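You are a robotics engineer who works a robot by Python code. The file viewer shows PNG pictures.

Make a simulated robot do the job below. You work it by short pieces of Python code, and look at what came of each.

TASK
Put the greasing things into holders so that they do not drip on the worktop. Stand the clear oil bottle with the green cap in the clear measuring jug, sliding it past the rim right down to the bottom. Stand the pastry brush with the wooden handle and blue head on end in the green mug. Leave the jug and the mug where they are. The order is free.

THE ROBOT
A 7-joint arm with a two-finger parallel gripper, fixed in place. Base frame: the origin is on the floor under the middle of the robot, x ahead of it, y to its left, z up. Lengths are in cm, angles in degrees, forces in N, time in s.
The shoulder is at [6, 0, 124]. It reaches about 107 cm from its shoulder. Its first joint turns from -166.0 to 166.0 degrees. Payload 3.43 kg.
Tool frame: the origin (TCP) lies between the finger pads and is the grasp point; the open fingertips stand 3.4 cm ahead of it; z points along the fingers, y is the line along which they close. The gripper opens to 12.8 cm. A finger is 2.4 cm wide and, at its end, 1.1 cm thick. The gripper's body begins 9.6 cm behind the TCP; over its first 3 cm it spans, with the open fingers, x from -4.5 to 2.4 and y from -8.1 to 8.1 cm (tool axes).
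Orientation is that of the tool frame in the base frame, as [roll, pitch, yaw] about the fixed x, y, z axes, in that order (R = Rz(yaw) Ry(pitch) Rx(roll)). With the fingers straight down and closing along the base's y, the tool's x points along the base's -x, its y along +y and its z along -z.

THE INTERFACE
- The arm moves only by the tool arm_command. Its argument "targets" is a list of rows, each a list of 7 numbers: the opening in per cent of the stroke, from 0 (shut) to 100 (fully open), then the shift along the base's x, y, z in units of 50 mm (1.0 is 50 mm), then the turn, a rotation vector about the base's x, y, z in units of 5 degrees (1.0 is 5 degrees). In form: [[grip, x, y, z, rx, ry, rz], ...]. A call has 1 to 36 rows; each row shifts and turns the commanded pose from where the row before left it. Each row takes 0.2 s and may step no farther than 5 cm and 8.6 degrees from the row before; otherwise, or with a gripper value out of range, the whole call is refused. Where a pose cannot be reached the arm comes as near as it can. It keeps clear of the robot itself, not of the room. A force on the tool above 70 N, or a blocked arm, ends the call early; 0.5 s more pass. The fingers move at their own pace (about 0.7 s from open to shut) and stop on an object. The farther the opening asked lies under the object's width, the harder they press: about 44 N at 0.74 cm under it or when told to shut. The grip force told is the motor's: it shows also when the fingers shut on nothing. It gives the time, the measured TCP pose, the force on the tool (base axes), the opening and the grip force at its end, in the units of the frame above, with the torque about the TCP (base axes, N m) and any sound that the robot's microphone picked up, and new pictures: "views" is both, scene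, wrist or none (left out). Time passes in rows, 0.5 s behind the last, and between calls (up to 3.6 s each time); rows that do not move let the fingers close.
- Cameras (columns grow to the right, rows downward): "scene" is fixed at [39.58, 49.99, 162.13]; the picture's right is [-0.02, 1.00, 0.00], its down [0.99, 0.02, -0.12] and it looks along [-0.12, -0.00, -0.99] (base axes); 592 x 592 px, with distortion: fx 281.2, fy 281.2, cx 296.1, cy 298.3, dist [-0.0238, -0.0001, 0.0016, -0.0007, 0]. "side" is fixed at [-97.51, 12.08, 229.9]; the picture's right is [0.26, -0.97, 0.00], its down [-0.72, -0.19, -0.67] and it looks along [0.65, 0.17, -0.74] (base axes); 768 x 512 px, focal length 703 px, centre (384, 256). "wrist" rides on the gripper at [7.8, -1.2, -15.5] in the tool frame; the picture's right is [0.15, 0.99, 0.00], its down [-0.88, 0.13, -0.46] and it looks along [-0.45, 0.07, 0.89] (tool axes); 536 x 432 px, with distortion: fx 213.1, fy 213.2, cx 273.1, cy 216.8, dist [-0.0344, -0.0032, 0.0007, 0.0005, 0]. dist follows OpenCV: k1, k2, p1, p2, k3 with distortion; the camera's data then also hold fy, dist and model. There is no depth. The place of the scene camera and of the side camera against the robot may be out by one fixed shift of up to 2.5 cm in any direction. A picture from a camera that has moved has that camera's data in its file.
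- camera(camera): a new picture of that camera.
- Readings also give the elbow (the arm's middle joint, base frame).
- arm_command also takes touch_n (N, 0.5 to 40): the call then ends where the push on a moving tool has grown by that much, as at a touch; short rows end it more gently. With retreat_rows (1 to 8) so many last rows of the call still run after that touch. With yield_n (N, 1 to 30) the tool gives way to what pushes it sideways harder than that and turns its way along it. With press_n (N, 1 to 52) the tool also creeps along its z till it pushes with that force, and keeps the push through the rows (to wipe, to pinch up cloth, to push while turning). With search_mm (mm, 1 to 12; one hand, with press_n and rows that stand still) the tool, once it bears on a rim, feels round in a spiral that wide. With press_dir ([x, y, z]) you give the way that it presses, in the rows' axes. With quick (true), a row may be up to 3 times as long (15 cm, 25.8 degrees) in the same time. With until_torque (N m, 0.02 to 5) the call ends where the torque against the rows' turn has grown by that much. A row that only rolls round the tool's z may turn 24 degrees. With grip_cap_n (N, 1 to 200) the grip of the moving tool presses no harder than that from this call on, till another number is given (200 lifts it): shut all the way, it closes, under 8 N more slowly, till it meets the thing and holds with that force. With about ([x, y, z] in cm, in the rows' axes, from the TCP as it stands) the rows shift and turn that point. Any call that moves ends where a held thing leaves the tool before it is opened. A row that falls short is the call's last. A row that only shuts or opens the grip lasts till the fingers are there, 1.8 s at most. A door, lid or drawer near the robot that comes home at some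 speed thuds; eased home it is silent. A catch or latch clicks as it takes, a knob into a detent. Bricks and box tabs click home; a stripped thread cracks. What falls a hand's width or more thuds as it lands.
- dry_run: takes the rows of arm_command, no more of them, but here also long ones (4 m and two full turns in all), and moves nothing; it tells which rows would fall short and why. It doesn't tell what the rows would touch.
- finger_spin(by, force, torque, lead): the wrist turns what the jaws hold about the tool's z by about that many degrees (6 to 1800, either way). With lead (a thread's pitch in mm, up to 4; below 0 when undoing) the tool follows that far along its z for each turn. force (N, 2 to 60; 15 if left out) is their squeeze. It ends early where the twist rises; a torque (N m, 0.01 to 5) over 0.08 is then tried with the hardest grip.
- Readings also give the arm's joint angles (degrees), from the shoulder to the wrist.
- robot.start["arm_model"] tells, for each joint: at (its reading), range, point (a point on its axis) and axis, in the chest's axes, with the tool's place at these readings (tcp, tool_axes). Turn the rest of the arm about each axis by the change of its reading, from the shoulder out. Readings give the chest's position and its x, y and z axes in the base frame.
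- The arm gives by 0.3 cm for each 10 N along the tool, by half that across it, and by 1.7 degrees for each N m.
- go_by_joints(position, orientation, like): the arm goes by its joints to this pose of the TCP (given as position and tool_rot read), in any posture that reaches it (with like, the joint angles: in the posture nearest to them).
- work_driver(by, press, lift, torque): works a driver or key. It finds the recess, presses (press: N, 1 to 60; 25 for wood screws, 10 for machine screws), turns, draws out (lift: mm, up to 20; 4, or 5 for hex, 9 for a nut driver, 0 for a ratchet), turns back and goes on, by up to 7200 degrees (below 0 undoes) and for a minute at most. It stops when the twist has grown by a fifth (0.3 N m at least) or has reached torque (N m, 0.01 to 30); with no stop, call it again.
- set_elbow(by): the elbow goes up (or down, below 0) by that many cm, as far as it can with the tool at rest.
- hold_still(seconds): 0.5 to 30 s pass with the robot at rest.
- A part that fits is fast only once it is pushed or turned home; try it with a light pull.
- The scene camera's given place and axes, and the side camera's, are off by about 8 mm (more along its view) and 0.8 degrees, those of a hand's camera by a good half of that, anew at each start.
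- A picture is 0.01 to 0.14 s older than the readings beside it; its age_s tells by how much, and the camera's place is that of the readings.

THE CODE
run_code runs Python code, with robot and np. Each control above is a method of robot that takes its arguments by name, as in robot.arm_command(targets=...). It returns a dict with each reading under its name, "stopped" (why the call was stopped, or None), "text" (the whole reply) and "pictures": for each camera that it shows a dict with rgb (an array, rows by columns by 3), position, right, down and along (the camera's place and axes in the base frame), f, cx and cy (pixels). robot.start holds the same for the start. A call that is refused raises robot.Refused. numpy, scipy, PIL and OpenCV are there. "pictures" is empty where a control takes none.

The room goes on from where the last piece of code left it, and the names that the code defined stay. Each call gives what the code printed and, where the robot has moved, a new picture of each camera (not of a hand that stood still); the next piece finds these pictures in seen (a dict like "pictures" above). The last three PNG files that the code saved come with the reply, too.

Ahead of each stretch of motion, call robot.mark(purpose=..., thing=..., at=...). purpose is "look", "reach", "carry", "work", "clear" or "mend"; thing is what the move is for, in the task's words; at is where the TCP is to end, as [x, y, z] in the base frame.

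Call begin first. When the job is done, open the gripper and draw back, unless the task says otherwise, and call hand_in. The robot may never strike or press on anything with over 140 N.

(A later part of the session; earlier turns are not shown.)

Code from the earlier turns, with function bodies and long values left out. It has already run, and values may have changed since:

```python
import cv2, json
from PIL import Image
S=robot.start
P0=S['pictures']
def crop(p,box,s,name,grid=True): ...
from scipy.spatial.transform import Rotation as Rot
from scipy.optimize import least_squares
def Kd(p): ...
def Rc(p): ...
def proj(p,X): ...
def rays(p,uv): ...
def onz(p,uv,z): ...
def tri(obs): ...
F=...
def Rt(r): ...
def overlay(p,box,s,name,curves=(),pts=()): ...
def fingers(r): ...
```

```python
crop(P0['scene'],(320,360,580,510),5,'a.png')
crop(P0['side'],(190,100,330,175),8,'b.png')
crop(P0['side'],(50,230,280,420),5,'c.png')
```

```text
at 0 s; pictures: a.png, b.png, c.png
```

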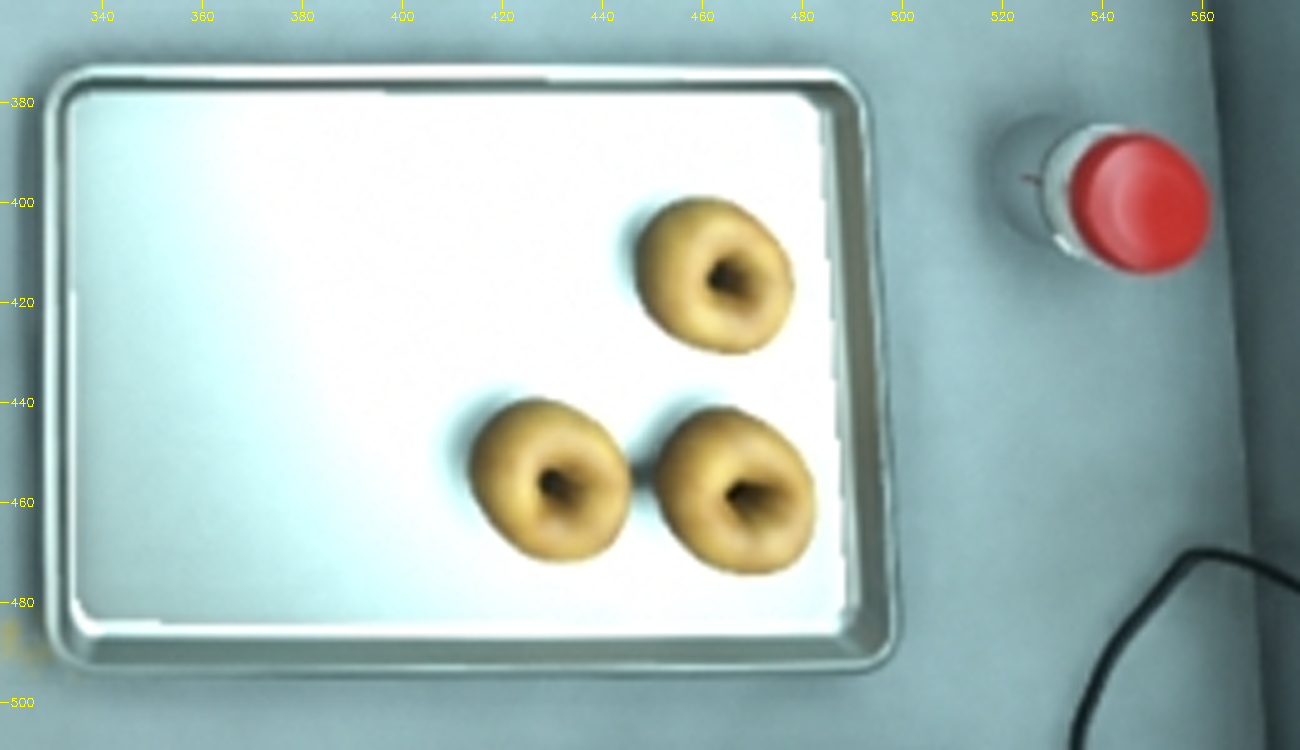

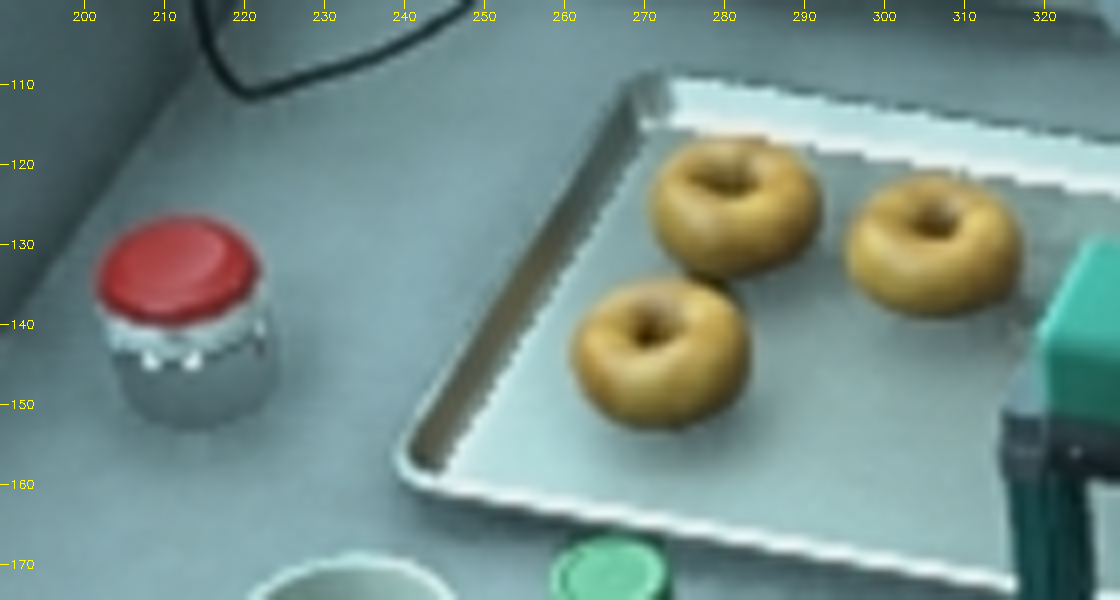

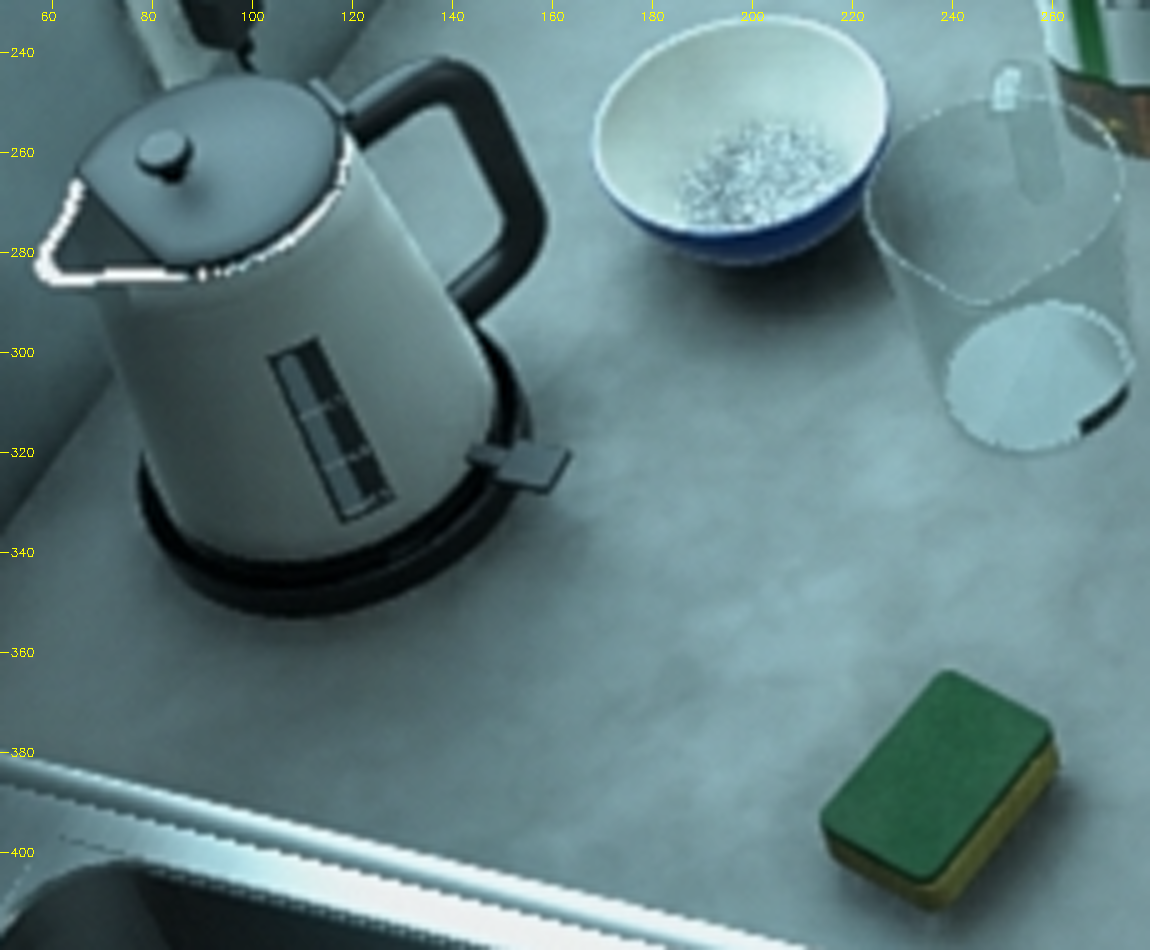

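```python
def px(X,Y,x0,y0,s): return (X/s+x0-.5,Y/s+y0-.5)
a=lambda X,Y:px(X,Y,90,130,4); b=lambda X,Y:px(X,Y,80,0,5); c=lambda X,Y:px(X,Y,420,320,4)
F.update({'s1':dict(scene=a(318,423),wrist=b(304,271)),
's2':dict(scene=a(563,424),wrist=b(650,317),side=c(114,749)),
's3':dict(scene=a(310,532),wrist=b(319,448),side=c(558,674)),
's4':dict(scene=a(558,534),wrist=b(645,491),side=c(150,575)),
'estop':dict(scene=a(349,531),wrist=b(369,454),side=c(490,651)),
'fr1':dict(scene=a(357,811),side=c(554,396)),
'fr2':dict(scene=a(538,903),side=c(290,222)),
'fr3':dict(scene=a(250,1016),side=c(723,174)),
'fl1':dict(scene=a(176,618),wrist=b(179,497)),
'fl2':dict(scene=a(796,642),wrist=b(940,632)),
'fl3':dict(scene=a(753,712),wrist=b(882,703)),
'fl4':dict(scene=a(754,505),wrist=b(905,432)),
'fl5':dict(scene=a(339,644),wrist=b(305,555)),
})
a=lambda X,Y:px(X,Y,320,360,5); c=lambda X,Y:px(X,Y,190,100,8)
F.update({'d1':dict(scene=a(714,275),side=c(661,353)),'d2':dict(scene=a(735,491),side=c(736,208)),'d3':dict(scene=a(550,480),side=c(934,246)),
'lid':dict(scene=a(1140,203),side=c(178,271)),'cable':dict(scene=a(1195,555),side=c(248,96))})
F['lever']=dict(scene=px(642,158,340,100,6),side=px(572,453,50,230,5))
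# views: name -> (camera id, picture, reading)
V={'scene':('scene',P0['scene'],S),'side':('side',P0['side'],S),'wrist':('wrist',P0['wrist'],S)}
def tp(r,L): return np.array(r['position'])+Rt(r)@np.array(L,float)
w=6.41
KN=[('scene',tp(S,[-1.2,w,3.4]),(325.7,168.7)),('scene',tp(S,[-1.2,-w,3.4]),(243.5,168.8)),
('side',tp(S,[1.2,w,3.4]),(325.5,199.5)),('side',tp(S,[-1.2,w,3.4]),(328.3,193.5)),('side',tp(S,[1.2,-w,3.4]),(381,210)),
('wrist',tp(S,[1.2,w,3.4]),(338.3,195.5)),('wrist',tp(S,[-1.2,w,3.4]),(332.3,216.5)),('wrist',tp(S,[1.2,-w,3.4]),(203.7,177.2)),('wrist',tp(S,[-1.2,-w,3.4]),(203.7,200.5))]
CI={'scene':0,'side':1,'wrist':2}
def corr(cam,p,x):
    e=x[6*CI[cam]:6*CI[cam]+6]; R=Rc(p); q=dict(p)
    q['position']=np.array(p['position'])+e[:3]@R
    R2=Rot.from_rotvec(np.radians(e[3:])).as_matrix()@R
    q['right'],q['down'],q['along']=R2
    return q
def BA(verbose=True):
    names=list(F)
    X0=np.array([tri([(V[v][1],uv) for v,uv in F[n].items()])[0] for n in names])
    def res(x):
        C={v:corr(V[v][0],V[v][1],x) for v in V}; X=x[18:].reshape(-1,3); r=[]
        for n,Xi in zip(names,X):
            for v,uv in F[n].items(): r+=list((proj(C[v],Xi)[0]-uv)/0.5)
            if n.startswith('fl'): r.append(Xi[2]/0.3)
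        for v,Xi,uv in KN: r+=list((proj(C[v],Xi)[0]-uv)/0.8)
        r+=list(x[:18]/np.array([1.6]*3+[.8]*3+[1.6]*3+[.8]*3+[.4]*3+[.45]*3))
        return np.array(r)
    s=least_squares(res,np.r_[np.zeros(18),X0.ravel()],loss='soft_l1',f_scale=1.5)
    cov=np.linalg.inv(s.jac.T@s.jac); sd=np.sqrt(np.diag(cov))
    x=s.x; C={v:corr(V[v][0],V[v][1],x) for v in V}; X=dict(zip(names,x[18:].reshape(-1,3)))
    if verbose:
        print(x[:18].reshape(3,6),'\n',sd[:18].reshape(3,6),s.cost)
        for i,n in enumerate(names): print(n,X[n],sd[18+3*i:21+3*i],[ (proj(C[v],X[n])[0]-uv).round(1).tolist() for v,uv in F[n].items()])
        for v,Xi,uv in KN: print(v,proj(C[v],Xi)[0]-uv)
    return x[:18],C,X
E,C,X=BA()
```

```text
[[ 0.29  1.05  2.51 -0.26  0.26 -0.5 ]
 [ 1.07  0.77  1.59 -0.08  0.16 -0.16]
 [ 0.22  0.05 -0.08  0.11  0.26 -0.28]] 
 [[0.26 0.3  0.25 0.31 0.3  0.27]
 [0.82 0.87 0.85 0.31 0.29 0.28]
 [0.13 0.12 0.1  0.3  0.3  0.25]] 56.79238992177123
cap [ 18.72  71.41 118.35] [0.13 0.15 0.17] [[0.1, -0.1], [-0.1, 0.2], [-0.1, 0.1]]
spout [ -6.92  68.17 105.44] [0.16 0.17 0.25] [[0.2, 0.4], [-0.1, -0.4], [-0.2, -0.4]]
jugbase [-0.37 69.96 91.2 ] [0.21 0.21 0.32] [[-0.6, -0.5], [-0.2, 0.4], [0.2, 0.9]]
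hole [38.6  73.68 91.54] [0.27 0.24 0.34] [[-0.0, -0.0], [0.1, 0.1], [0.1, 0.1]]
ferr [39.95 59.6  91.63] [0.25 0.21 0.32] [[0.0, 0.0], [0.1, -0.1], [0.1, -0.2]]
tip [40.58 53.95 91.7 ] [0.25 0.2  0.31] [[-0.0, -0.0], [0.3, -0.0], [0.3, -0.0]]
mug [ 32.88  89.11 100.2 ] [0.27 0.28 0.36] [[-0.1, 0.0], [-0.1, -0.1]]
s1 [ -8.75 -15.7   22.41] [0.69 1.   1.57] [[0.1, 0.0], [-0.1, -0.0]]
s2 [-8.87 15.61 21.96] [0.56 0.57 0.75] [[0.2, 0.0], [-0.2, -0.0], [-0.0, 0.0]]
s3 [  5.52 -15.91  21.95] [0.61 0.67 0.78] [[0.1, 0.3], [-0.1, -0.3], [-0.0, -0.1]]
s4 [ 5.47 15.59 22.02] [0.55 0.56 0.75] [[0.2, -0.1], [0.1, -0.0], [0.2, -0.0]]
estop [  5.55 -10.59  22.9 ] [0.59 0.64 0.76] [[0.0, 0.1], [-0.1, -0.1], [-0.1, -0.0]]
fr1 [ 40.27 -15.45   3.93] [0.74 0.76 0.95] [[-0.1, 0.0], [-0.1, 0.0]]
fr2 [52.5  10.09  3.62] [0.74 0.7  0.98] [[-0.1, 0.0], [-0.1, 0.0]]
fr3 [ 68.06 -28.62   3.78] [0.83 0.85 1.03] [[-0.2, 0.1], [-0.1, 0.1]]
fl1 [ 12.65 -45.26  -0.02] [0.78 0.96 0.3 ] [[0.3, -0.1], [-0.3, 0.1]]
fl2 [15.68 44.91  0.02] [0.67 0.65 0.3 ] [[0.2, 0.2], [-0.2, -0.2]]
fl3 [25.31 38.89 -0.08] [0.72 0.66 0.3 ] [[0.2, -0.7], [-0.3, 0.7]]
fl4 [-4.53 38.4   0.01] [0.68 0.65 0.3 ] [[-0.0, 0.1], [0.0, -0.1]]
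fl5 [ 16.31 -23.44   0.01] [0.76 2.66 0.3 ] [[-3.9, -0.1], [12.0, -0.0]]
d1 [58.52 88.42 92.48] [0.4  0.37 0.51] [[0.0, -0.0], [0.1, 0.0]]
d2 [68.11 89.05 92.18] [0.48 0.42 0.59] [[-0.1, 0.0], [-0.1, -0.1]]
d3 [67.55 80.51 92.35] [0.45 0.37 0.56] [[0.1, -0.0], [0.2, 0.1]]
lid [ 54.55 105.91  95.94] [0.42 0.44 0.52] [[0.0, 0.0], [0.0, 0.0]]
cable [ 71.67 111.63  90.92] [0.57 0.57 0.66] [[-0.1, -0.0], [-0.2, -0.2]]
lever [-12.73  88.07  94.71] [0.27 0.29 0.37] [[0.3, -0.0], [0.2, 0.1]]
scene [-0.19  0.33]
scene [-0.16  0.04]
side [0.06 0.41]
side [ 0.51 -0.56]
side [-0.82 -0.13]
wrist [ 0.31 -0.39]
wrist [-0.27  0.64]
wrist [ 0.04 -0.43]
wrist [0.13 0.05]
at 0 s; pictures: none, as the robot has not moved
```

```python
del F['fl5']
E,C,X=BA(False)
a=lambda X,Y:px(X,Y,340,100,6); b=lambda X,Y:px(X,Y,330,10,4); c=lambda X,Y:px(X,Y,190,155,6)
def fitcirc(obs,x0):
    def res(x):
        r=[]
        for p,uv in obs:
            Q=onz(p,uv,x[2]); r+=list(np.hypot(Q[:,0]-x[0],Q[:,1]-x[1])-x[3])
        return np.array(r)
    s=least_squares(res,x0); return s.x,np.abs(s.fun).max()
rimobs=[(C['scene'],[a(*q) for q in [(154,250),(170,318),(230,382),(330,404),(420,375),(470,320),(486,255),(466,184)]]),
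(C['wrist'],[b(*q) for q in [(300,400),(330,457),(400,497),(480,490),(600,385),(632,320),(641,250),(625,180)]]),
(C['side'],[c(*q) for q in [(200,700),(215,645),(285,585),(400,567),(470,592),(506,650),(500,690),(470,735)]])]
rim=fitcirc(rimobs,[0,70,105,5]);print('rim',rim)
base=fitcirc([(C['scene'],[a(*q) for q in [(105,465),(210,362),(323,465),(215,574),(135,540),(295,395)]]),
(C['wrist'],[b(*q) for q in [(163,350),(280,222),(358,300),(240,436),(320,400),(200,255)]]),
(C['side'],[c(*q) for q in [(294,910),(420,812),(520,890),(395,992)]])],[0,70,91,4]);print('base',base)
cap=fitcirc([(C['scene'],[a(*q) for q in [(506,572),(567,514),(629,575),(570,636)]]),
(C['wrist'],[b(*q) for q in [(461,1025),(540,964),(576,993),(497,1053)]]),
(C['side'],[c(*q) for q in [(414,103),(458,72),(503,100),(458,133)]])],[19,71,118,2]);print('cap',cap)
a2=lambda X,Y:px(X,Y,300,260,6)
mug=fitcirc([(C['scene'],[a2(*q) for q in [(970,240),(1075,134),(1188,245),(1083,353)]]),
(C['side'],[c(*q) for q in [(172,150),(268,86),(347,135),(250,202)]])],[33,89,100,4]);print('mug',mug)
th=np.linspace(0,2*np.pi,60)
def circ(x,y,z,r): return np.c_[x+r*np.cos(th),y+r*np.sin(th),z+0*th]
def rsq(x,y,z,h,rc,ang):
    P=[]
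    for k in range(4):
        t=np.linspace(k*np.pi/2,(k+1)*np.pi/2,8); m=k*np.pi/2+np.pi/4
        P+=list(np.c_[(h-rc)*np.sqrt(2)*np.cos(m)+rc*np.cos(t),(h-rc)*np.sqrt(2)*np.sin(m)+rc*np.sin(t)])
    P=np.array(P+[P[0]]); A=np.radians(ang); P=P@np.array([[np.cos(A),np.sin(A)],[-np.sin(A),np.cos(A)]])
    return np.c_[P+[x,y],np.full(len(P),z)]
# label top edge
lt_s=[a(*q) for q in [(300,658),(380,660),(440,680),(480,720),(490,790),(485,850),(440,890),(370,895),(300,880),(260,840),(250,770),(255,705)]]
lt_c=[c(*q) for q in [(395,380),(410,412),(470,433),(540,440),(585,405),(607,355),(595,315),(540,295),(470,290),(425,325)]]
for z in (102,103,104,105,106):
    A=onz(C['scene'],lt_s,z);B=onz(C['side'],lt_c,z)
    print(z,A.min(0),A.max(0),B.min(0),B.max(0))
cx,cy=cap[0][:2]
cur=[circ(*rim[0]),circ(*base[0]),circ(*cap[0]),circ(*mug[0]),circ(cx,cy,115.8,1.7)]+[rsq(cx,cy,z,3.65,2.2,5) for z in (91.5,104.5)]
overlay(C['scene'],(340,100,510,280),6,'a.png',cur)
overlay(C['side'],(190,155,380,330),6,'b.png',cur)
overlay(C['wrist'],(330,10,536,290),4,'c.png',cur)
```

```text
rim (array([ -0.19,  70.07, 105.26,   5.91]), np.float64(0.2101121518517628))
base (array([-0.29, 69.97, 91.26,  4.77]), np.float64(0.31021090290649944))
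cap (array([ 18.74,  71.38, 118.35,   1.71]), np.float64(0.1600385032120406))
mug (array([ 32.85,  89.08, 100.2 ,   3.96]), np.float64(0.05019705411998654))
102 [ 13.54  67.92 102.  ] [ 22.32  76.48 102.  ] [ 16.25  67.99 102.  ] [ 24.91  76.35 102.  ]
103 [ 14.    67.61 103.  ] [ 22.63  76.02 103.  ] [ 15.35  67.54 103.  ] [ 23.94  75.84 103.  ]
104 [ 14.47  67.31 104.  ] [ 22.95  75.57 104.  ] [ 14.46  67.09 104.  ] [ 22.98  75.32 104.  ]
105 [ 14.94  67.   105.  ] [ 23.26  75.11 105.  ] [ 13.56  66.64 105.  ] [ 22.01  74.8  105.  ]
106 [ 15.4   66.69 106.  ] [ 23.57  74.65 106.  ] [ 12.67  66.19 106.  ] [ 21.05  74.29 106.  ]
at 0 s; pictures: a.png, b.png, c.png
```

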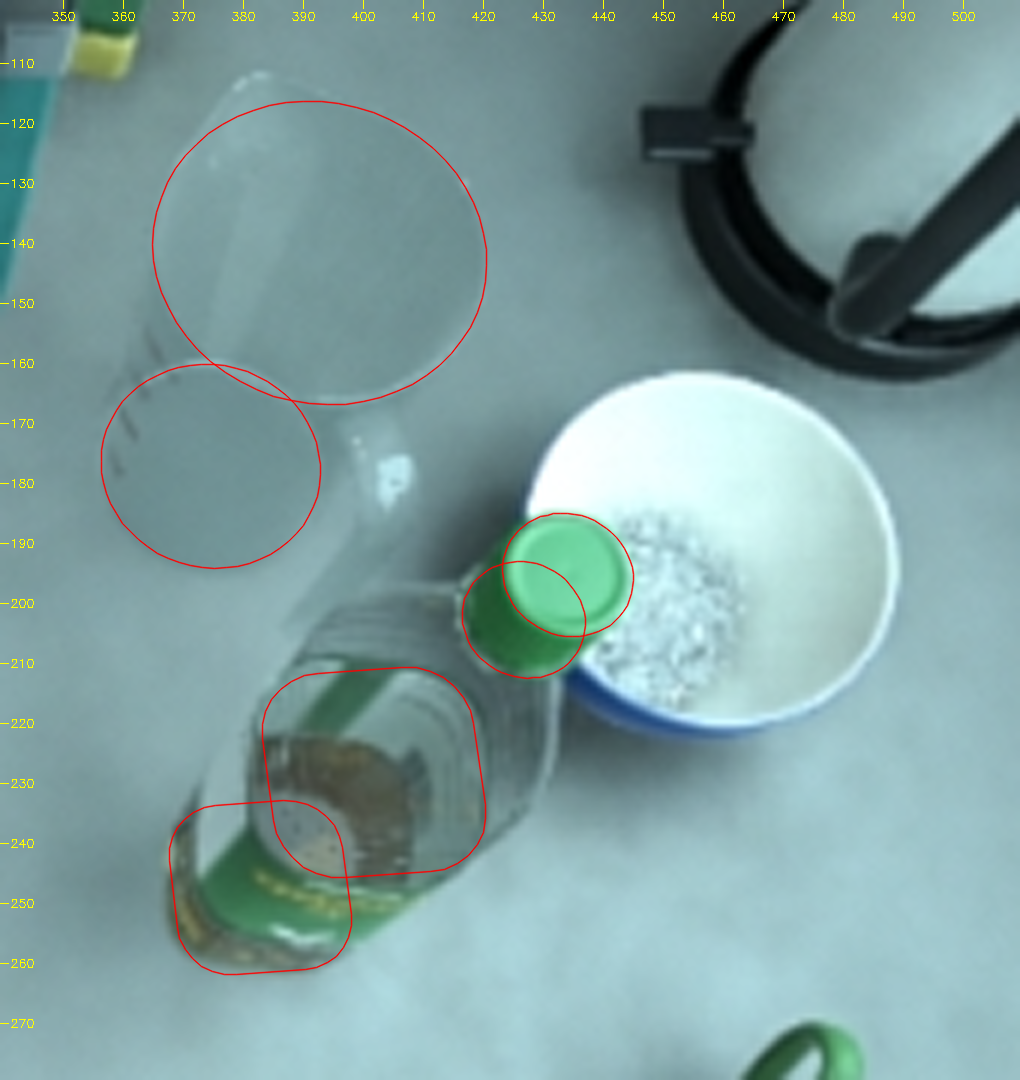

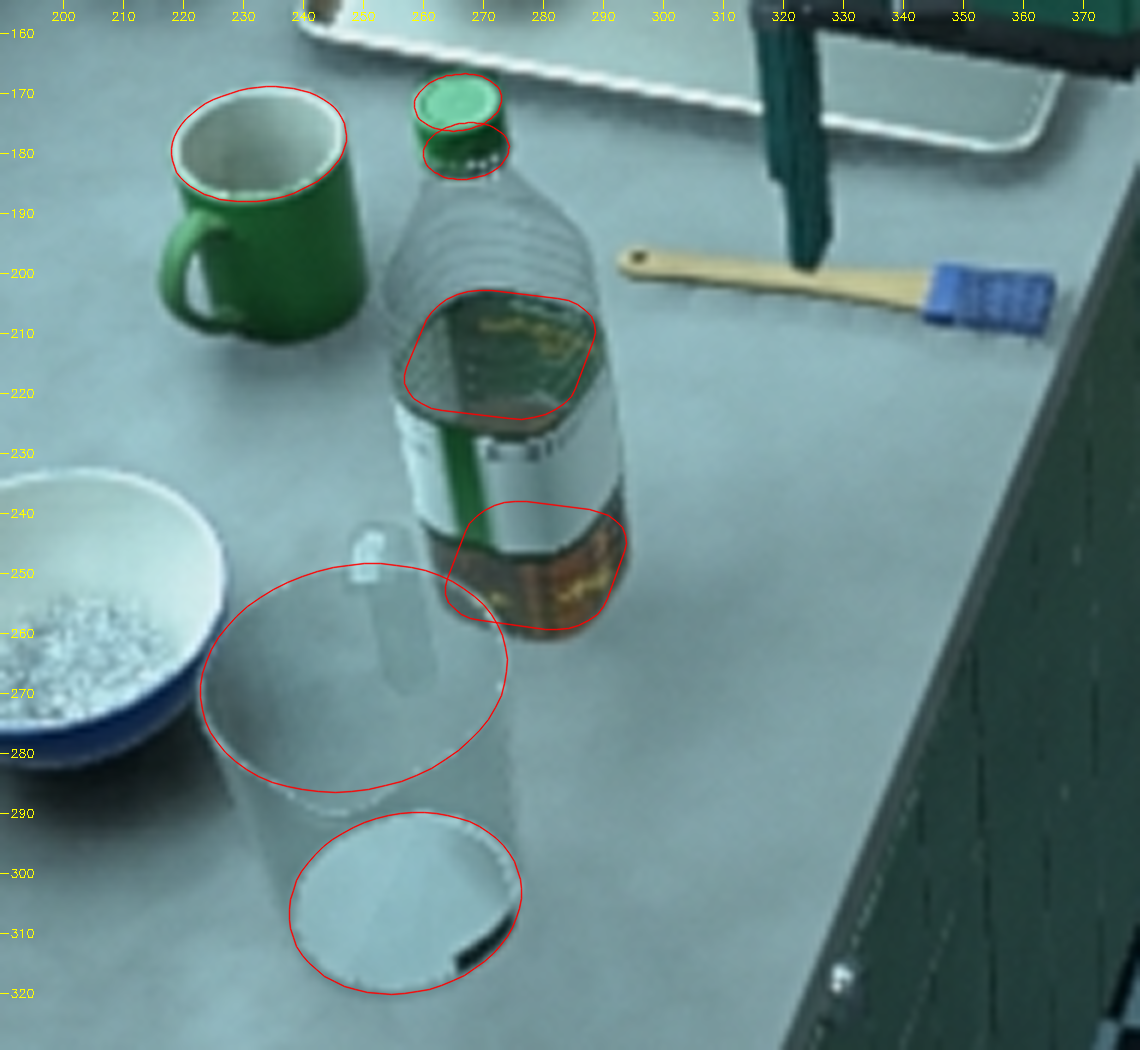

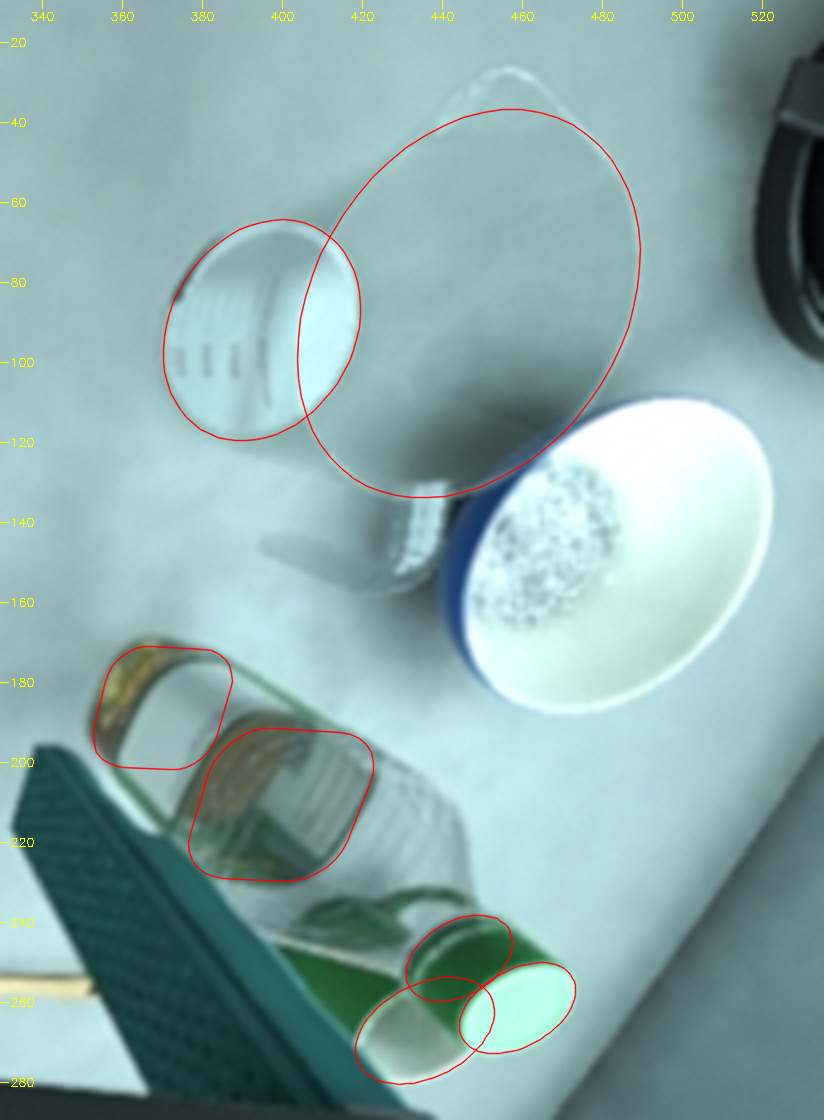

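```python
from scipy.interpolate import CubicSpline, PchipInterpolator
from scipy.spatial.transform import Slerp
def ori(tilt,yaw=0):
    R0=np.array([[0,1,0],[1,0,0],[0,0,-1.]]).T   # tool x=+y, y=+x, z=-z
    return Rot.from_euler('z',yaw,degrees=True)*Rot.from_euler('x',tilt,degrees=True)*Rot.from_matrix(R0)
last=S
def cur(): return np.array(last['position'],float),Rot.from_euler('xyz',last['tool_rot'],degrees=True)
def to_rows(Ps,Rs,gs):
    return [[float(gs[i])]+((Ps[i]-Ps[i-1])/5).tolist()+(np.degrees((Rs[i]*Rs[i-1].inv()).as_rotvec())/5).tolist() for i in range(1,len(Ps))]
def plan(wps,g0,start=None,v=3.0,w=6.5,blend=1.0,nmin=3):
    """wps: (pos, rot, grip). Polyline with rounded corners and eased ends."""
    p,R=start or cur()
    P=np.array([p]+[np.array(q[0],float) for q in wps]); Rs=Rot.concatenate([R]+[q[1] for q in wps]); G=[g0]+[q[2] for q in wps]
    d=[max(np.linalg.norm(P[i+1]-P[i])/v,np.degrees((Rs[i+1]*Rs[i].inv()).magnitude())/w,1e-3) for i in range(len(wps))]
    T=np.r_[0,np.cumsum(d)]; n=max(nmin,int(np.ceil(T[-1]+2)))
    sp=np.minimum(1,np.minimum(np.arange(1,n+1),np.arange(n,0,-1))/3); t=np.r_[0,np.cumsum(sp)]/sp.sum()*T[-1]; t[-1]=T[-1]
    sl=Slerp(T,Rs);Ps=[];Ro=[]
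    for ti in t:
        h=min(blend,ti,T[-1]-ti); tt=np.clip(np.linspace(ti-h,ti+h,11),0,T[-1])
        Ps.append(np.array([np.interp(tt,T,P[:,k]).mean() for k in range(3)])); Ro.append(sl(tt).mean())
    return to_rows(Ps,Ro,np.interp(t,T,G)),np.array(Ps),Ro
def go(rows,**k):
    global last
    last=robot.arm_command(targets=rows,**k); print(last['text']); return last
Rb=ori(30); zb=Rb.as_matrix()[:,2]
capc=np.array([18.73,71.39,117.15]); Pg=capc-1.8*zb
dj=np.array([-0.24,70.02,0])-np.r_[capc[:2],0]
seq=[(Pg-6*zb,Rb),(Pg,Rb),(Pg+[0,0,18],Rb),(Pg+dj+[0,0,18],Rb),(Pg+dj,Rb),(Pg+dj-7*zb,Rb),(np.array([39,69.5,104]),ori(0,5.6)),(np.array([39,69.5,94.4]),ori(0,5.6)),(np.array([39,69.5,104]),ori(10,5.6)),(np.array([33,87,119]),ori(90,0)),(np.array([33,87,107]),ori(90,0)),(np.array([33,75,112]),ori(90,0))]
p,R=cur()
print(robot.dry_run(targets=to_rows([p]+[s[0] for s in seq],[R]+[s[1] for s in seq],[60]*20))['text'])
print(Pg)
```

```text
every row is in reach
[ 18.73  70.49 118.71]
at 0 s; pictures: scene, wrist, side
```

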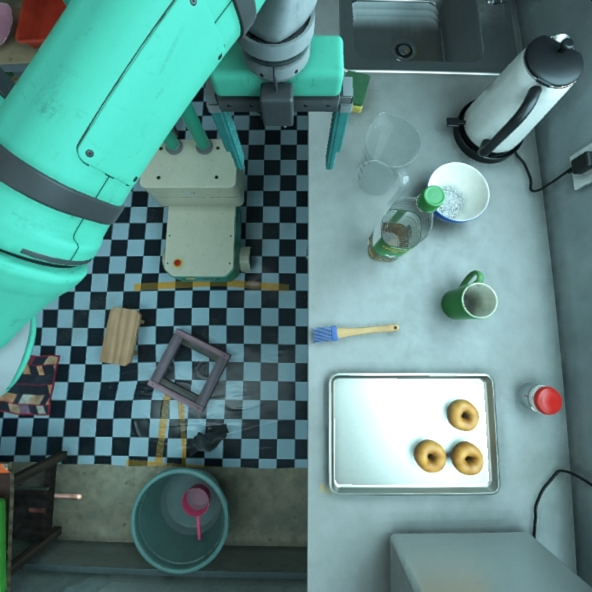

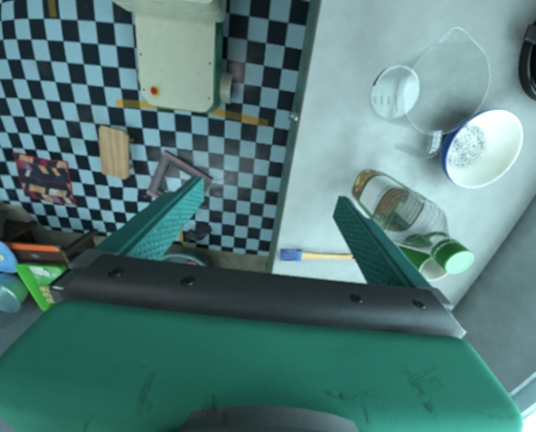

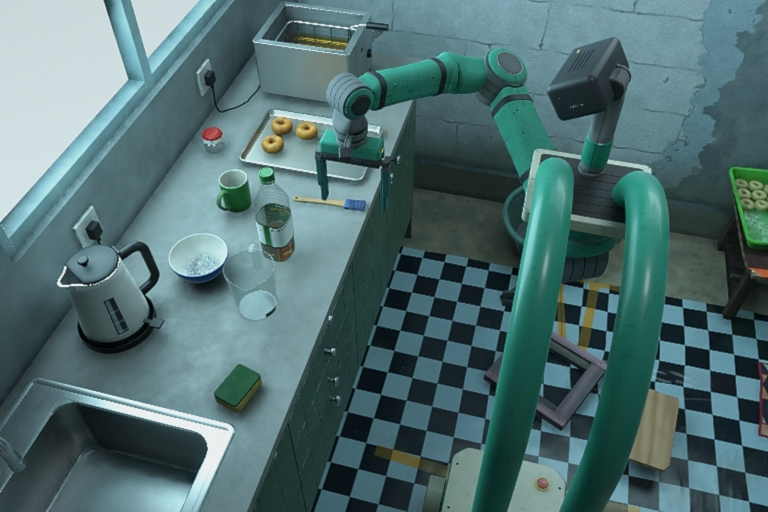

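```python
robot.mark(purpose='reach',thing='clear oil bottle with the green cap',at=Pg.tolist())
rows,Ps,Ro=plan([(Pg-6*zb,Rb,55)],100)
r1=go(rows,views='wrist')
```

```text
time: 3.9
position: [18.9, 67.64, 123.93]
tool_rot: [-179.8, -29.8, 90.1]
wrist_force: [1.0, -0.5, -0.4]
moment: [-0.01, 0.02, -0.02]
gripper_width: 6.98
grip_force: 0.1
joint angles: [-29.0, 108.7, -78.7, 96.8, -88.6, 75.0, 40.0]
elbow: [39.94, 23.47, 138.79]
joints allow a turn about the tool's z of: [130.0, -210.0]
chest position: [5.98, 0.06, 123.94]
chest axes: [[1.0, -0.0002, 0.0001], [0.0002, 1.0, -0.0001], [-0.0001, 0.0001, 1.0]]
at 4 s; pictures: scene, wrist, side
```

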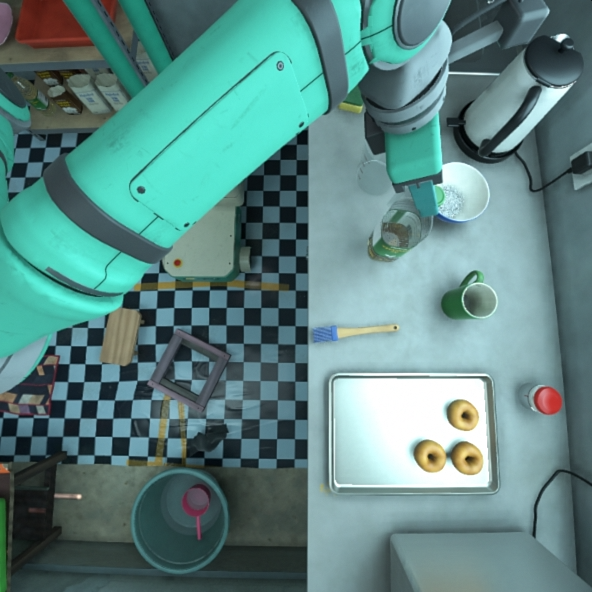

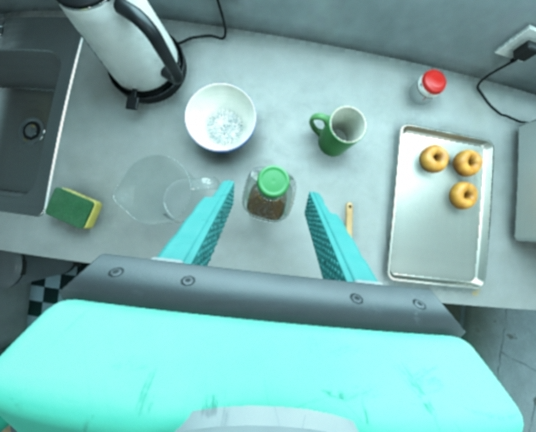

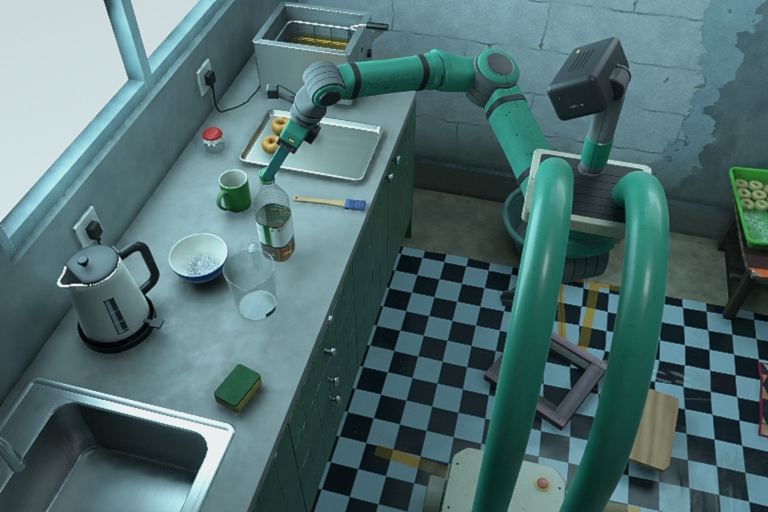

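```python
P1=dict(seen)
w1=corr('wrist',P1['wrist'],E)
cur_=[circ(*rim[0]),circ(*base[0]),circ(*cap[0]),circ(*mug[0])]
crop(w1,(100,130,310,240),6,'a.png')
overlay(w1,(100,90,380,240),5,'b.png',cur_,[X[k] for k in ('hole','spout','lever')])
crop(w1,(300,50,510,240),6,'c.png')
print(P1['wrist']['position'],r1['pictures']['wrist']['position'])
```

```text
[ 17.75  66.51 141.22] [ 17.75  66.51 141.22]
at 4 s; pictures: a.png, b.png, c.png
```

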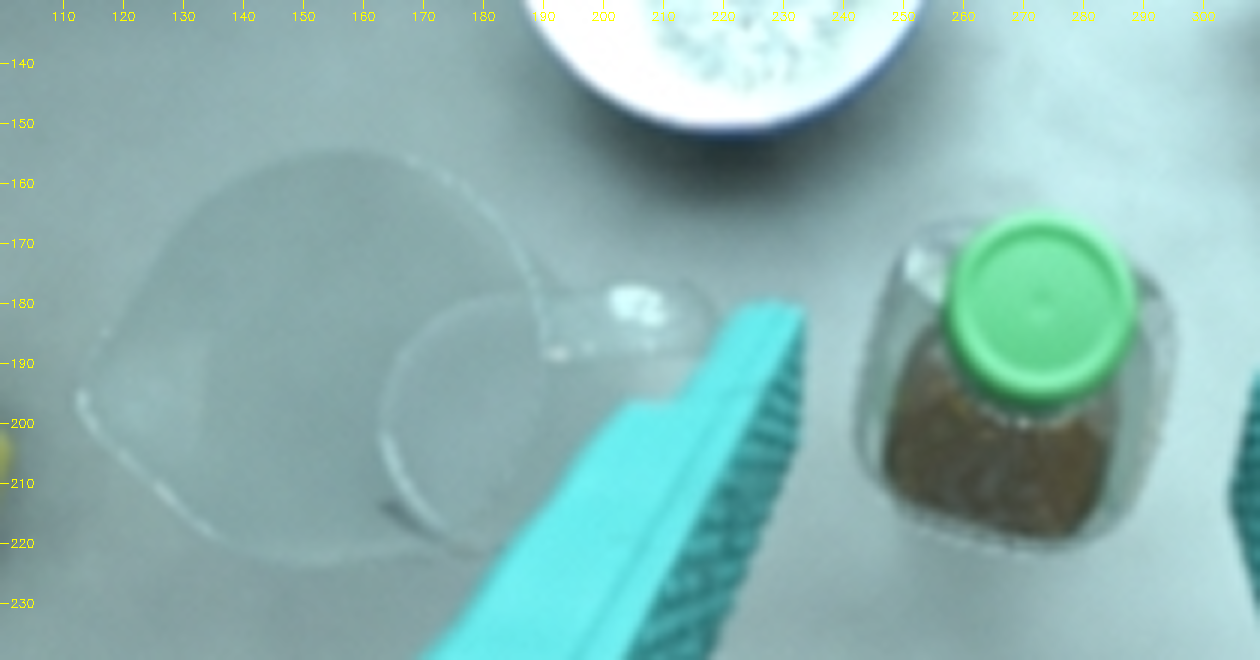

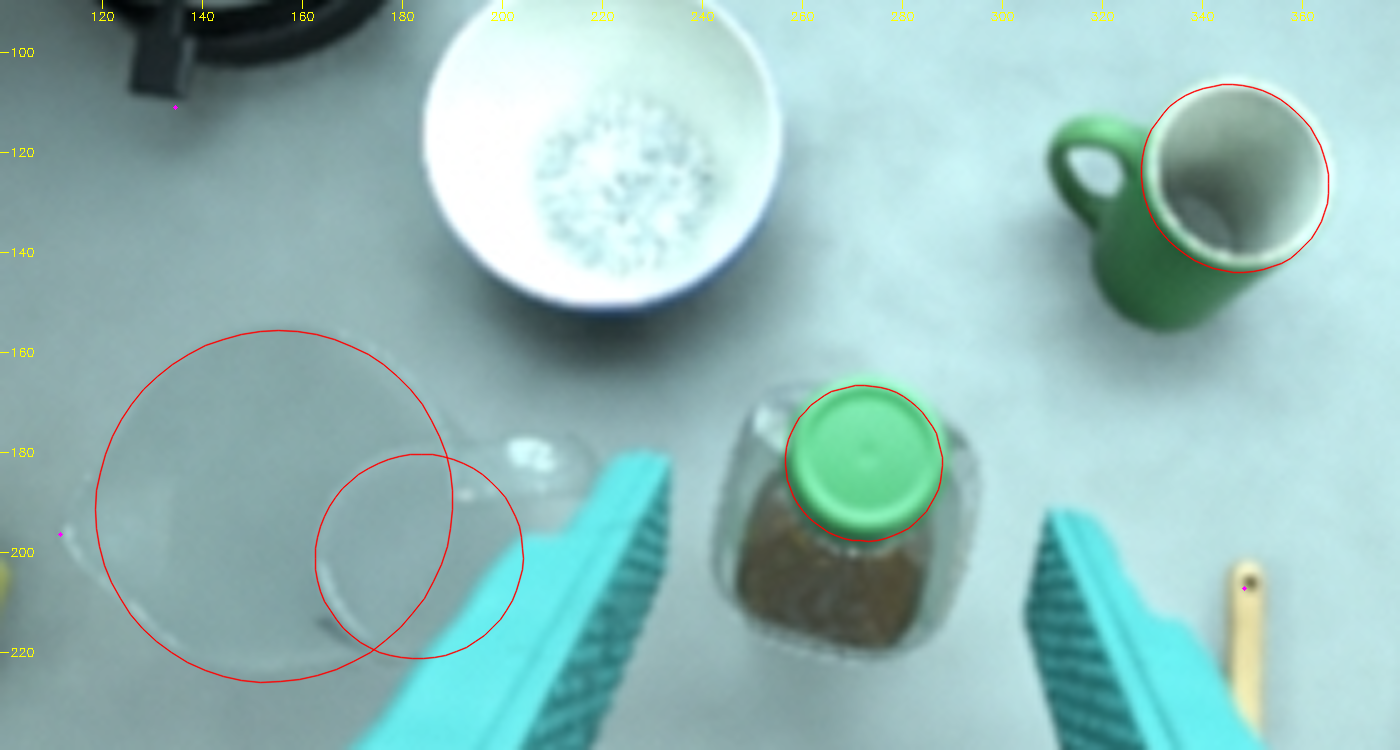

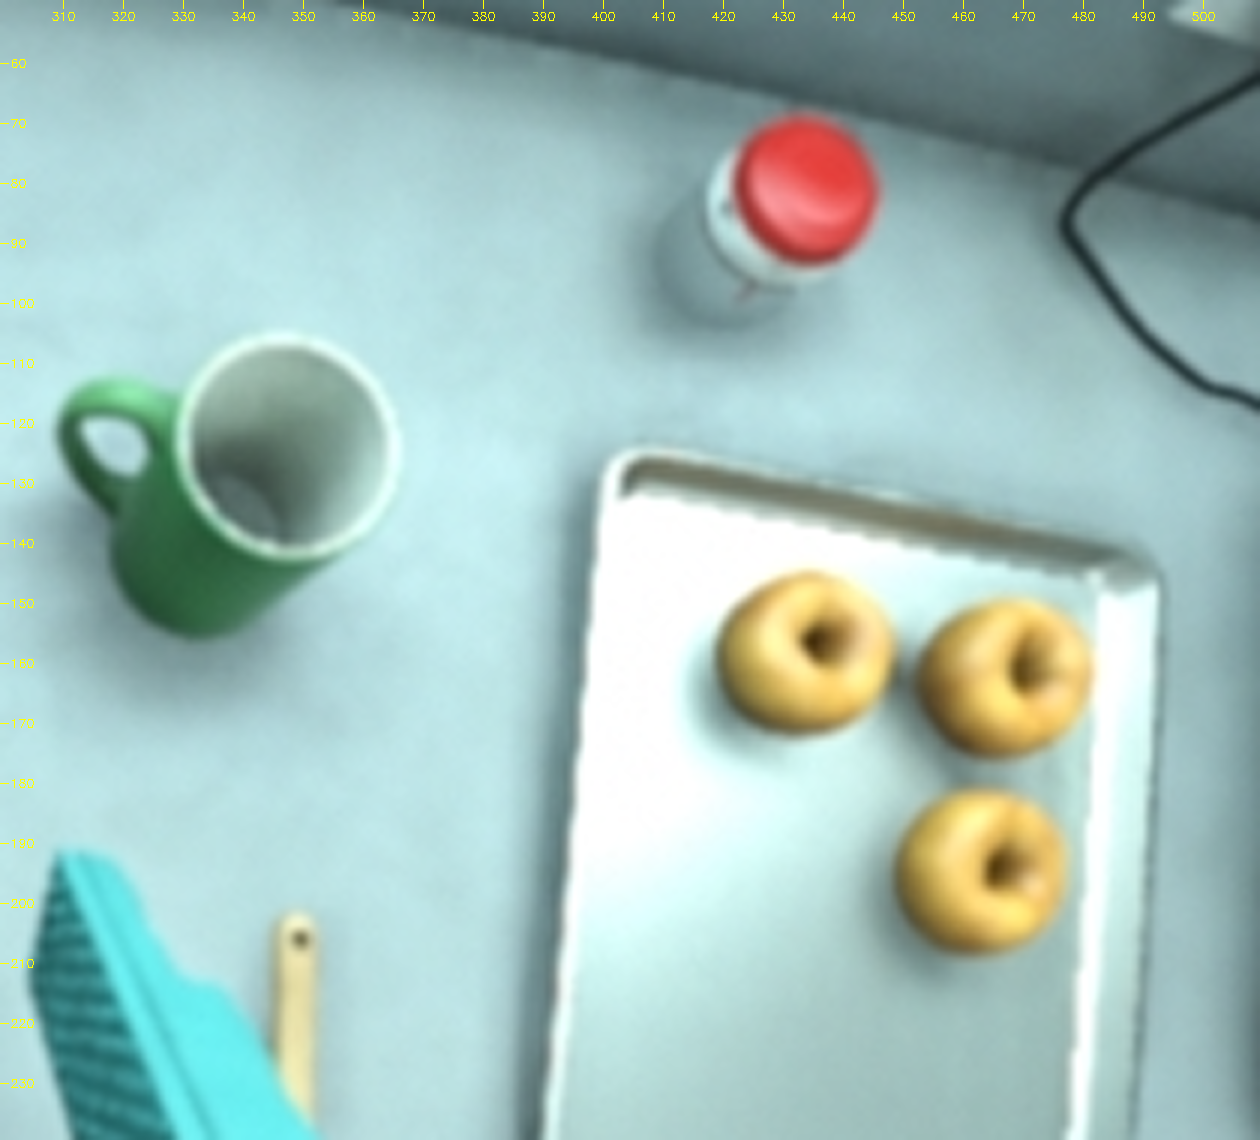

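```python
V['w1']=('wrist',P1['wrist'],r1)
d=lambda X,Y:px(X,Y,100,130,6); e=lambda X,Y:px(X,Y,300,50,6)
for k,uv in dict(cap=d(1042,301),spout=d(80,398),hole=e(300,939),mug=e(289,445),lid=e(808,188),d1=e(806,654),d2=e(1006,679),d3=e(981,872),cable=e(1067,222),lever=px(183,98,100,90,5)).items(): F[k]['w1']=uv
E,C,X=BA()
rimpts={'scene':rimobs[0][1],'wrist':rimobs[1][1],'side':rimobs[2][1],'w1':[d(*q) for q in [(200,210),(265,162),(340,149),(412,162),(480,207),(525,265),(543,330),(400,548),(310,565),(240,550)]]}
rim=fitcirc([(C[k],v) for k,v in rimpts.items()],[0,70,105,5]);print('rim',rim)
for k,v in rimpts.items():
    Q=onz(C[k],v,rim[0][2]); print(k,least_squares(lambda x:np.hypot(Q[:,0]-x[0],Q[:,1]-x[1])-x[2],[0,70,5]).x)
```

```text
[[ 0.29  1.02  2.23 -0.04  0.27 -0.57]
 [ 0.84  1.42  0.93 -0.29  0.07 -0.14]
 [ 0.26 -0.02 -0.16  0.35  0.36 -0.27]] 
 [[0.17 0.18 0.16 0.13 0.13 0.17]
 [0.37 0.41 0.67 0.14 0.1  0.2 ]
 [0.06 0.06 0.09 0.1  0.09 0.18]] 16.43892394610501
cap [ 18.81  71.6  118.28] [0.06 0.08 0.12] [[0.3, 0.1], [-0.3, 0.3], [0.0, 0.1], [-0.1, 0.4]]
spout [ -6.9   68.25 105.3 ] [0.11 0.12 0.16] [[0.0, 0.3], [0.1, -0.5], [-0.2, -0.3], [-0.0, -0.4]]
jugbase [-0.27 70.07 90.97] [0.13 0.16 0.25] [[-0.7, -0.5], [-0.1, 0.4], [0.3, 0.9]]
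hole [38.9  73.8  91.45] [0.13 0.12 0.27] [[0.0, 0.0], [0.0, 0.2], [0.1, 0.1], [0.0, 0.1]]
ferr [40.23 59.63 91.58] [0.15 0.1  0.27] [[0.0, 0.0], [0.1, -0.1], [0.1, -0.2]]
tip [40.86 53.95 91.66] [0.15 0.1  0.26] [[-0.0, -0.0], [0.3, -0.0], [0.3, -0.0]]
mug [ 33.1   89.31 100.13] [0.13 0.18 0.26] [[-0.1, -0.1], [-0.1, 0.1], [0.2, -0.0]]
s1 [ -8.41 -15.85  22.21] [0.49 0.86 1.53] [[0.0, 0.0], [-0.0, -0.0]]
s2 [-8.57 15.45 21.44] [0.3  0.33 0.61] [[0.1, 0.1], [-0.0, -0.1], [0.0, -0.0]]
s3 [  5.85 -16.21  21.52] [0.36 0.42 0.62] [[0.1, 0.3], [-0.0, -0.4], [0.0, -0.1]]
s4 [ 5.83 15.42 21.55] [0.28 0.31 0.63] [[0.1, -0.0], [0.2, -0.1], [0.2, -0.1]]
estop [  5.88 -10.87  22.46] [0.34 0.4  0.61] [[-0.1, 0.2], [0.0, -0.2], [-0.0, -0.0]]
fr1 [ 40.82 -15.79   3.55] [0.43 0.42 0.82] [[-0.1, 0.0], [-0.1, 0.0]]
fr2 [53.12  9.86  3.27] [0.42 0.32 0.87] [[-0.1, 0.0], [-0.1, 0.0]]
fr3 [ 68.71 -29.03   3.52] [0.54 0.48 0.88] [[-0.2, 0.1], [-0.1, 0.1]]
fl1 [ 13.11 -45.42  -0.02] [0.47 0.47 0.3 ] [[0.2, -0.1], [-0.2, 0.1]]
fl2 [16.23 44.86  0.01] [0.29 0.31 0.3 ] [[0.1, 0.1], [-0.1, -0.1]]
fl3 [25.87 38.83 -0.08] [0.41 0.3  0.31] [[0.1, -0.8], [-0.2, 0.8]]
fl4 [-3.99 38.36  0.  ] [0.3  0.34 0.3 ] [[-0.1, 0.0], [0.1, -0.0]]
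d1 [58.92 88.56 92.5 ] [0.26 0.22 0.36] [[0.0, -0.0], [0.1, 0.0], [-0.0, -0.1]]
d2 [68.53 89.14 92.33] [0.32 0.25 0.39] [[-0.1, 0.0], [0.0, -0.2], [-0.1, -0.1]]
d3 [68.01 80.64 92.33] [0.3  0.21 0.37] [[0.1, -0.0], [0.2, 0.2], [0.1, -0.0]]
lid [ 54.94 106.19  95.92] [0.26 0.31 0.33] [[0.0, -0.0], [-0.0, 0.1], [0.1, 0.0]]
cable [ 72.17 111.88  90.98] [0.38 0.39 0.42] [[-0.1, -0.0], [-0.1, -0.3], [-0.1, -0.0]]
lever [-12.65  88.37  94.44] [0.18 0.19 0.22] [[0.5, 0.1], [-0.0, 0.0], [-0.2, 0.4]]
scene [-0.47 -0.  ]
scene [-0.06 -0.19]
side [0.21 0.46]
side [ 0.63 -0.44]
side [-0.89 -0.13]
wrist [ 0.03 -0.56]
wrist [-0.53  0.38]
wrist [ 0.15 -0.5 ]
wrist [ 0.29 -0.14]
rim (array([ -0.14,  70.23, 105.11,   5.9 ]), np.float64(0.2583407379062814))
scene [-0.19 70.16  5.97]
wrist [-0.13 70.22  5.96]
side [-0.14 70.23  5.88]
w1 [-0.18 70.27  5.83]
at 4 s; pictures: none, as the robot has not moved
```

```python
capc=np.array([18.81,71.6,117.1]); Pg=capc-1.7*zb
robot.mark(purpose='reach',thing='clear oil bottle with the green cap',at=Pg.tolist())
rows,Ps,Ro=plan([(Pg,Rb,45)],55,v=1.8)
r2=go(rows+[[45,0,0,0,0,0,0],[15,0,0,0,0,0,0]])
```

```text
time: 6.0
position: [18.79, 70.58, 118.4]
tool_rot: [-179.9, -30.1, 90.0]
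wrist_force: [0.3, 0.0, 0.8]
mean force: [0.31, 0.25, 0.58]
moment: [0.01, 0.02, 0.0]
gripper_width: 3.52
grip_force: 43.9
joint angles: [-31.7, 105.2, -83.5, 95.0, -93.4, 71.4, 40.8]
elbow: [39.46, 25.65, 135.88]
joints allow a turn about the tool's z of: [130.0, -210.0]
chest position: [6.01, 0.06, 123.94]
chest axes: [[1.0, 0.0, 0.0001], [0.0, 1.0, -0.0001], [-0.0001, 0.0001, 1.0]]
at 6 s; pictures: scene, wrist, side
```

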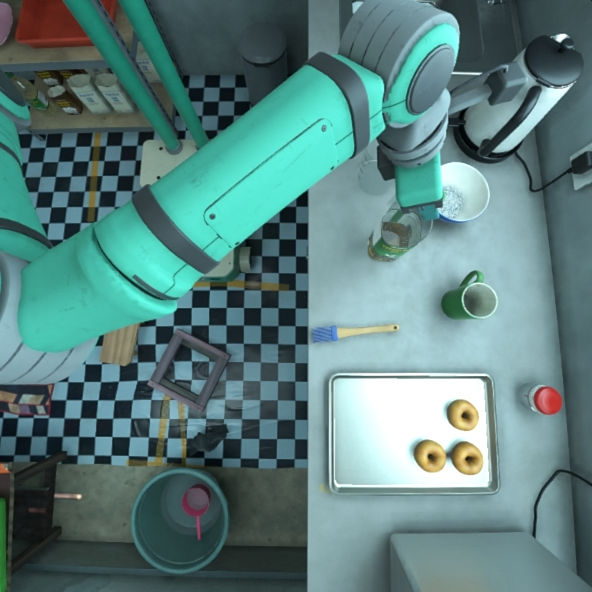

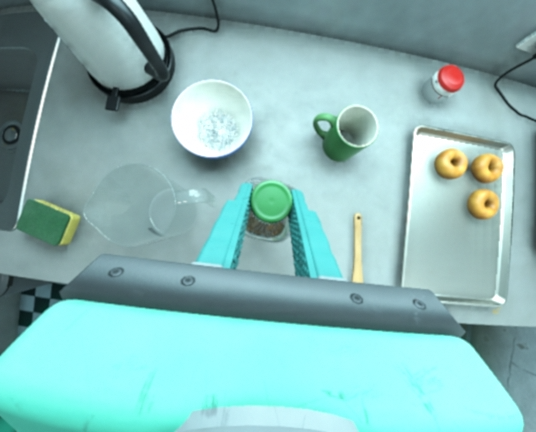

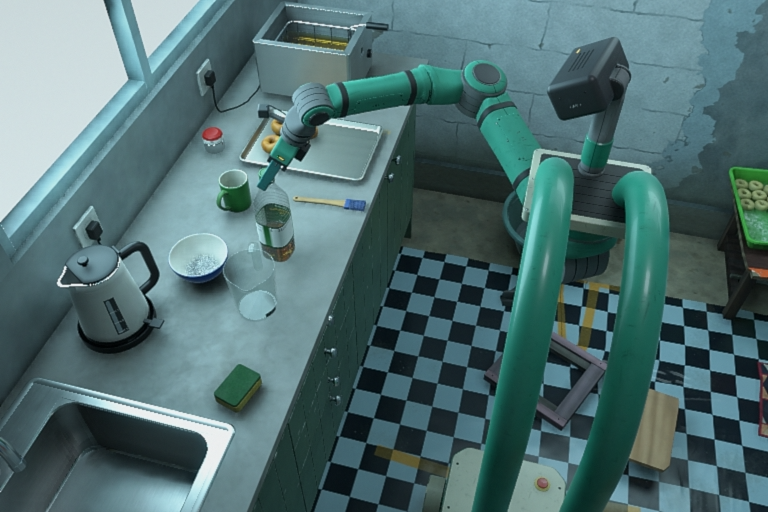

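```python
P2=dict(seen)
pg,Rg=cur()
dj=np.array([-0.18-18.81,70.2-71.6,0])
robot.mark(purpose='carry',thing='clear oil bottle with the green cap',at=(pg+dj+[0,0,0.3]).tolist())
rows,Ps,Ro=plan([(pg+[0,0,18],Rg,15),(pg+dj*0.85+[0,0,18],Rg,15),(pg+dj+[0,0,16.2],Rg,15)],15,v=2.6,blend=1.5)
print(Ps-pg)
r3=go(rows)
```

```text
[[ -0.     0.     0.  ]
 [ -0.     0.     0.83]
 [ -0.     0.     2.5 ]
 [ -0.     0.     5.01]
 [ -0.     0.     7.51]
 [ -0.     0.    10.02]
 [ -0.     0.    12.52]
 [ -0.1   -0.01  14.93]
 [ -0.85  -0.06  16.68]
 [ -2.32  -0.17  17.7 ]
 [ -4.52  -0.33  18.  ]
 [ -7.02  -0.52  18.  ]
 [ -9.52  -0.7   18.  ]
 [-12.02  -0.89  18.  ]
 [-14.45  -1.07  17.78]
 [-16.83  -1.24  17.36]
 [-18.29  -1.35  16.65]
 [-18.99  -1.4   16.2 ]]
time: 9.7
position: [-0.29, 69.41, 134.56]
tool_rot: [-179.9, -30.1, 90.0]
wrist_force: [0.0, 0.0, -3.2]
moment: [-0.03, -0.03, 0.01]
gripper_width: 3.52
grip_force: 44.1
joint angles: [-52.3, 112.3, -70.0, 86.0, -92.3, 91.9, 51.4]
elbow: [27.39, 33.73, 141.94]
joints allow a turn about the tool's z of: [120.0, -220.0]
chest position: [5.98, 0.06, 123.95]
chest axes: [[1.0, -0.0007, 0.0001], [0.0007, 1.0, -0.0002], [-0.0001, 0.0002, 1.0]]
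at 10 s; pictures: scene, wrist, side
```

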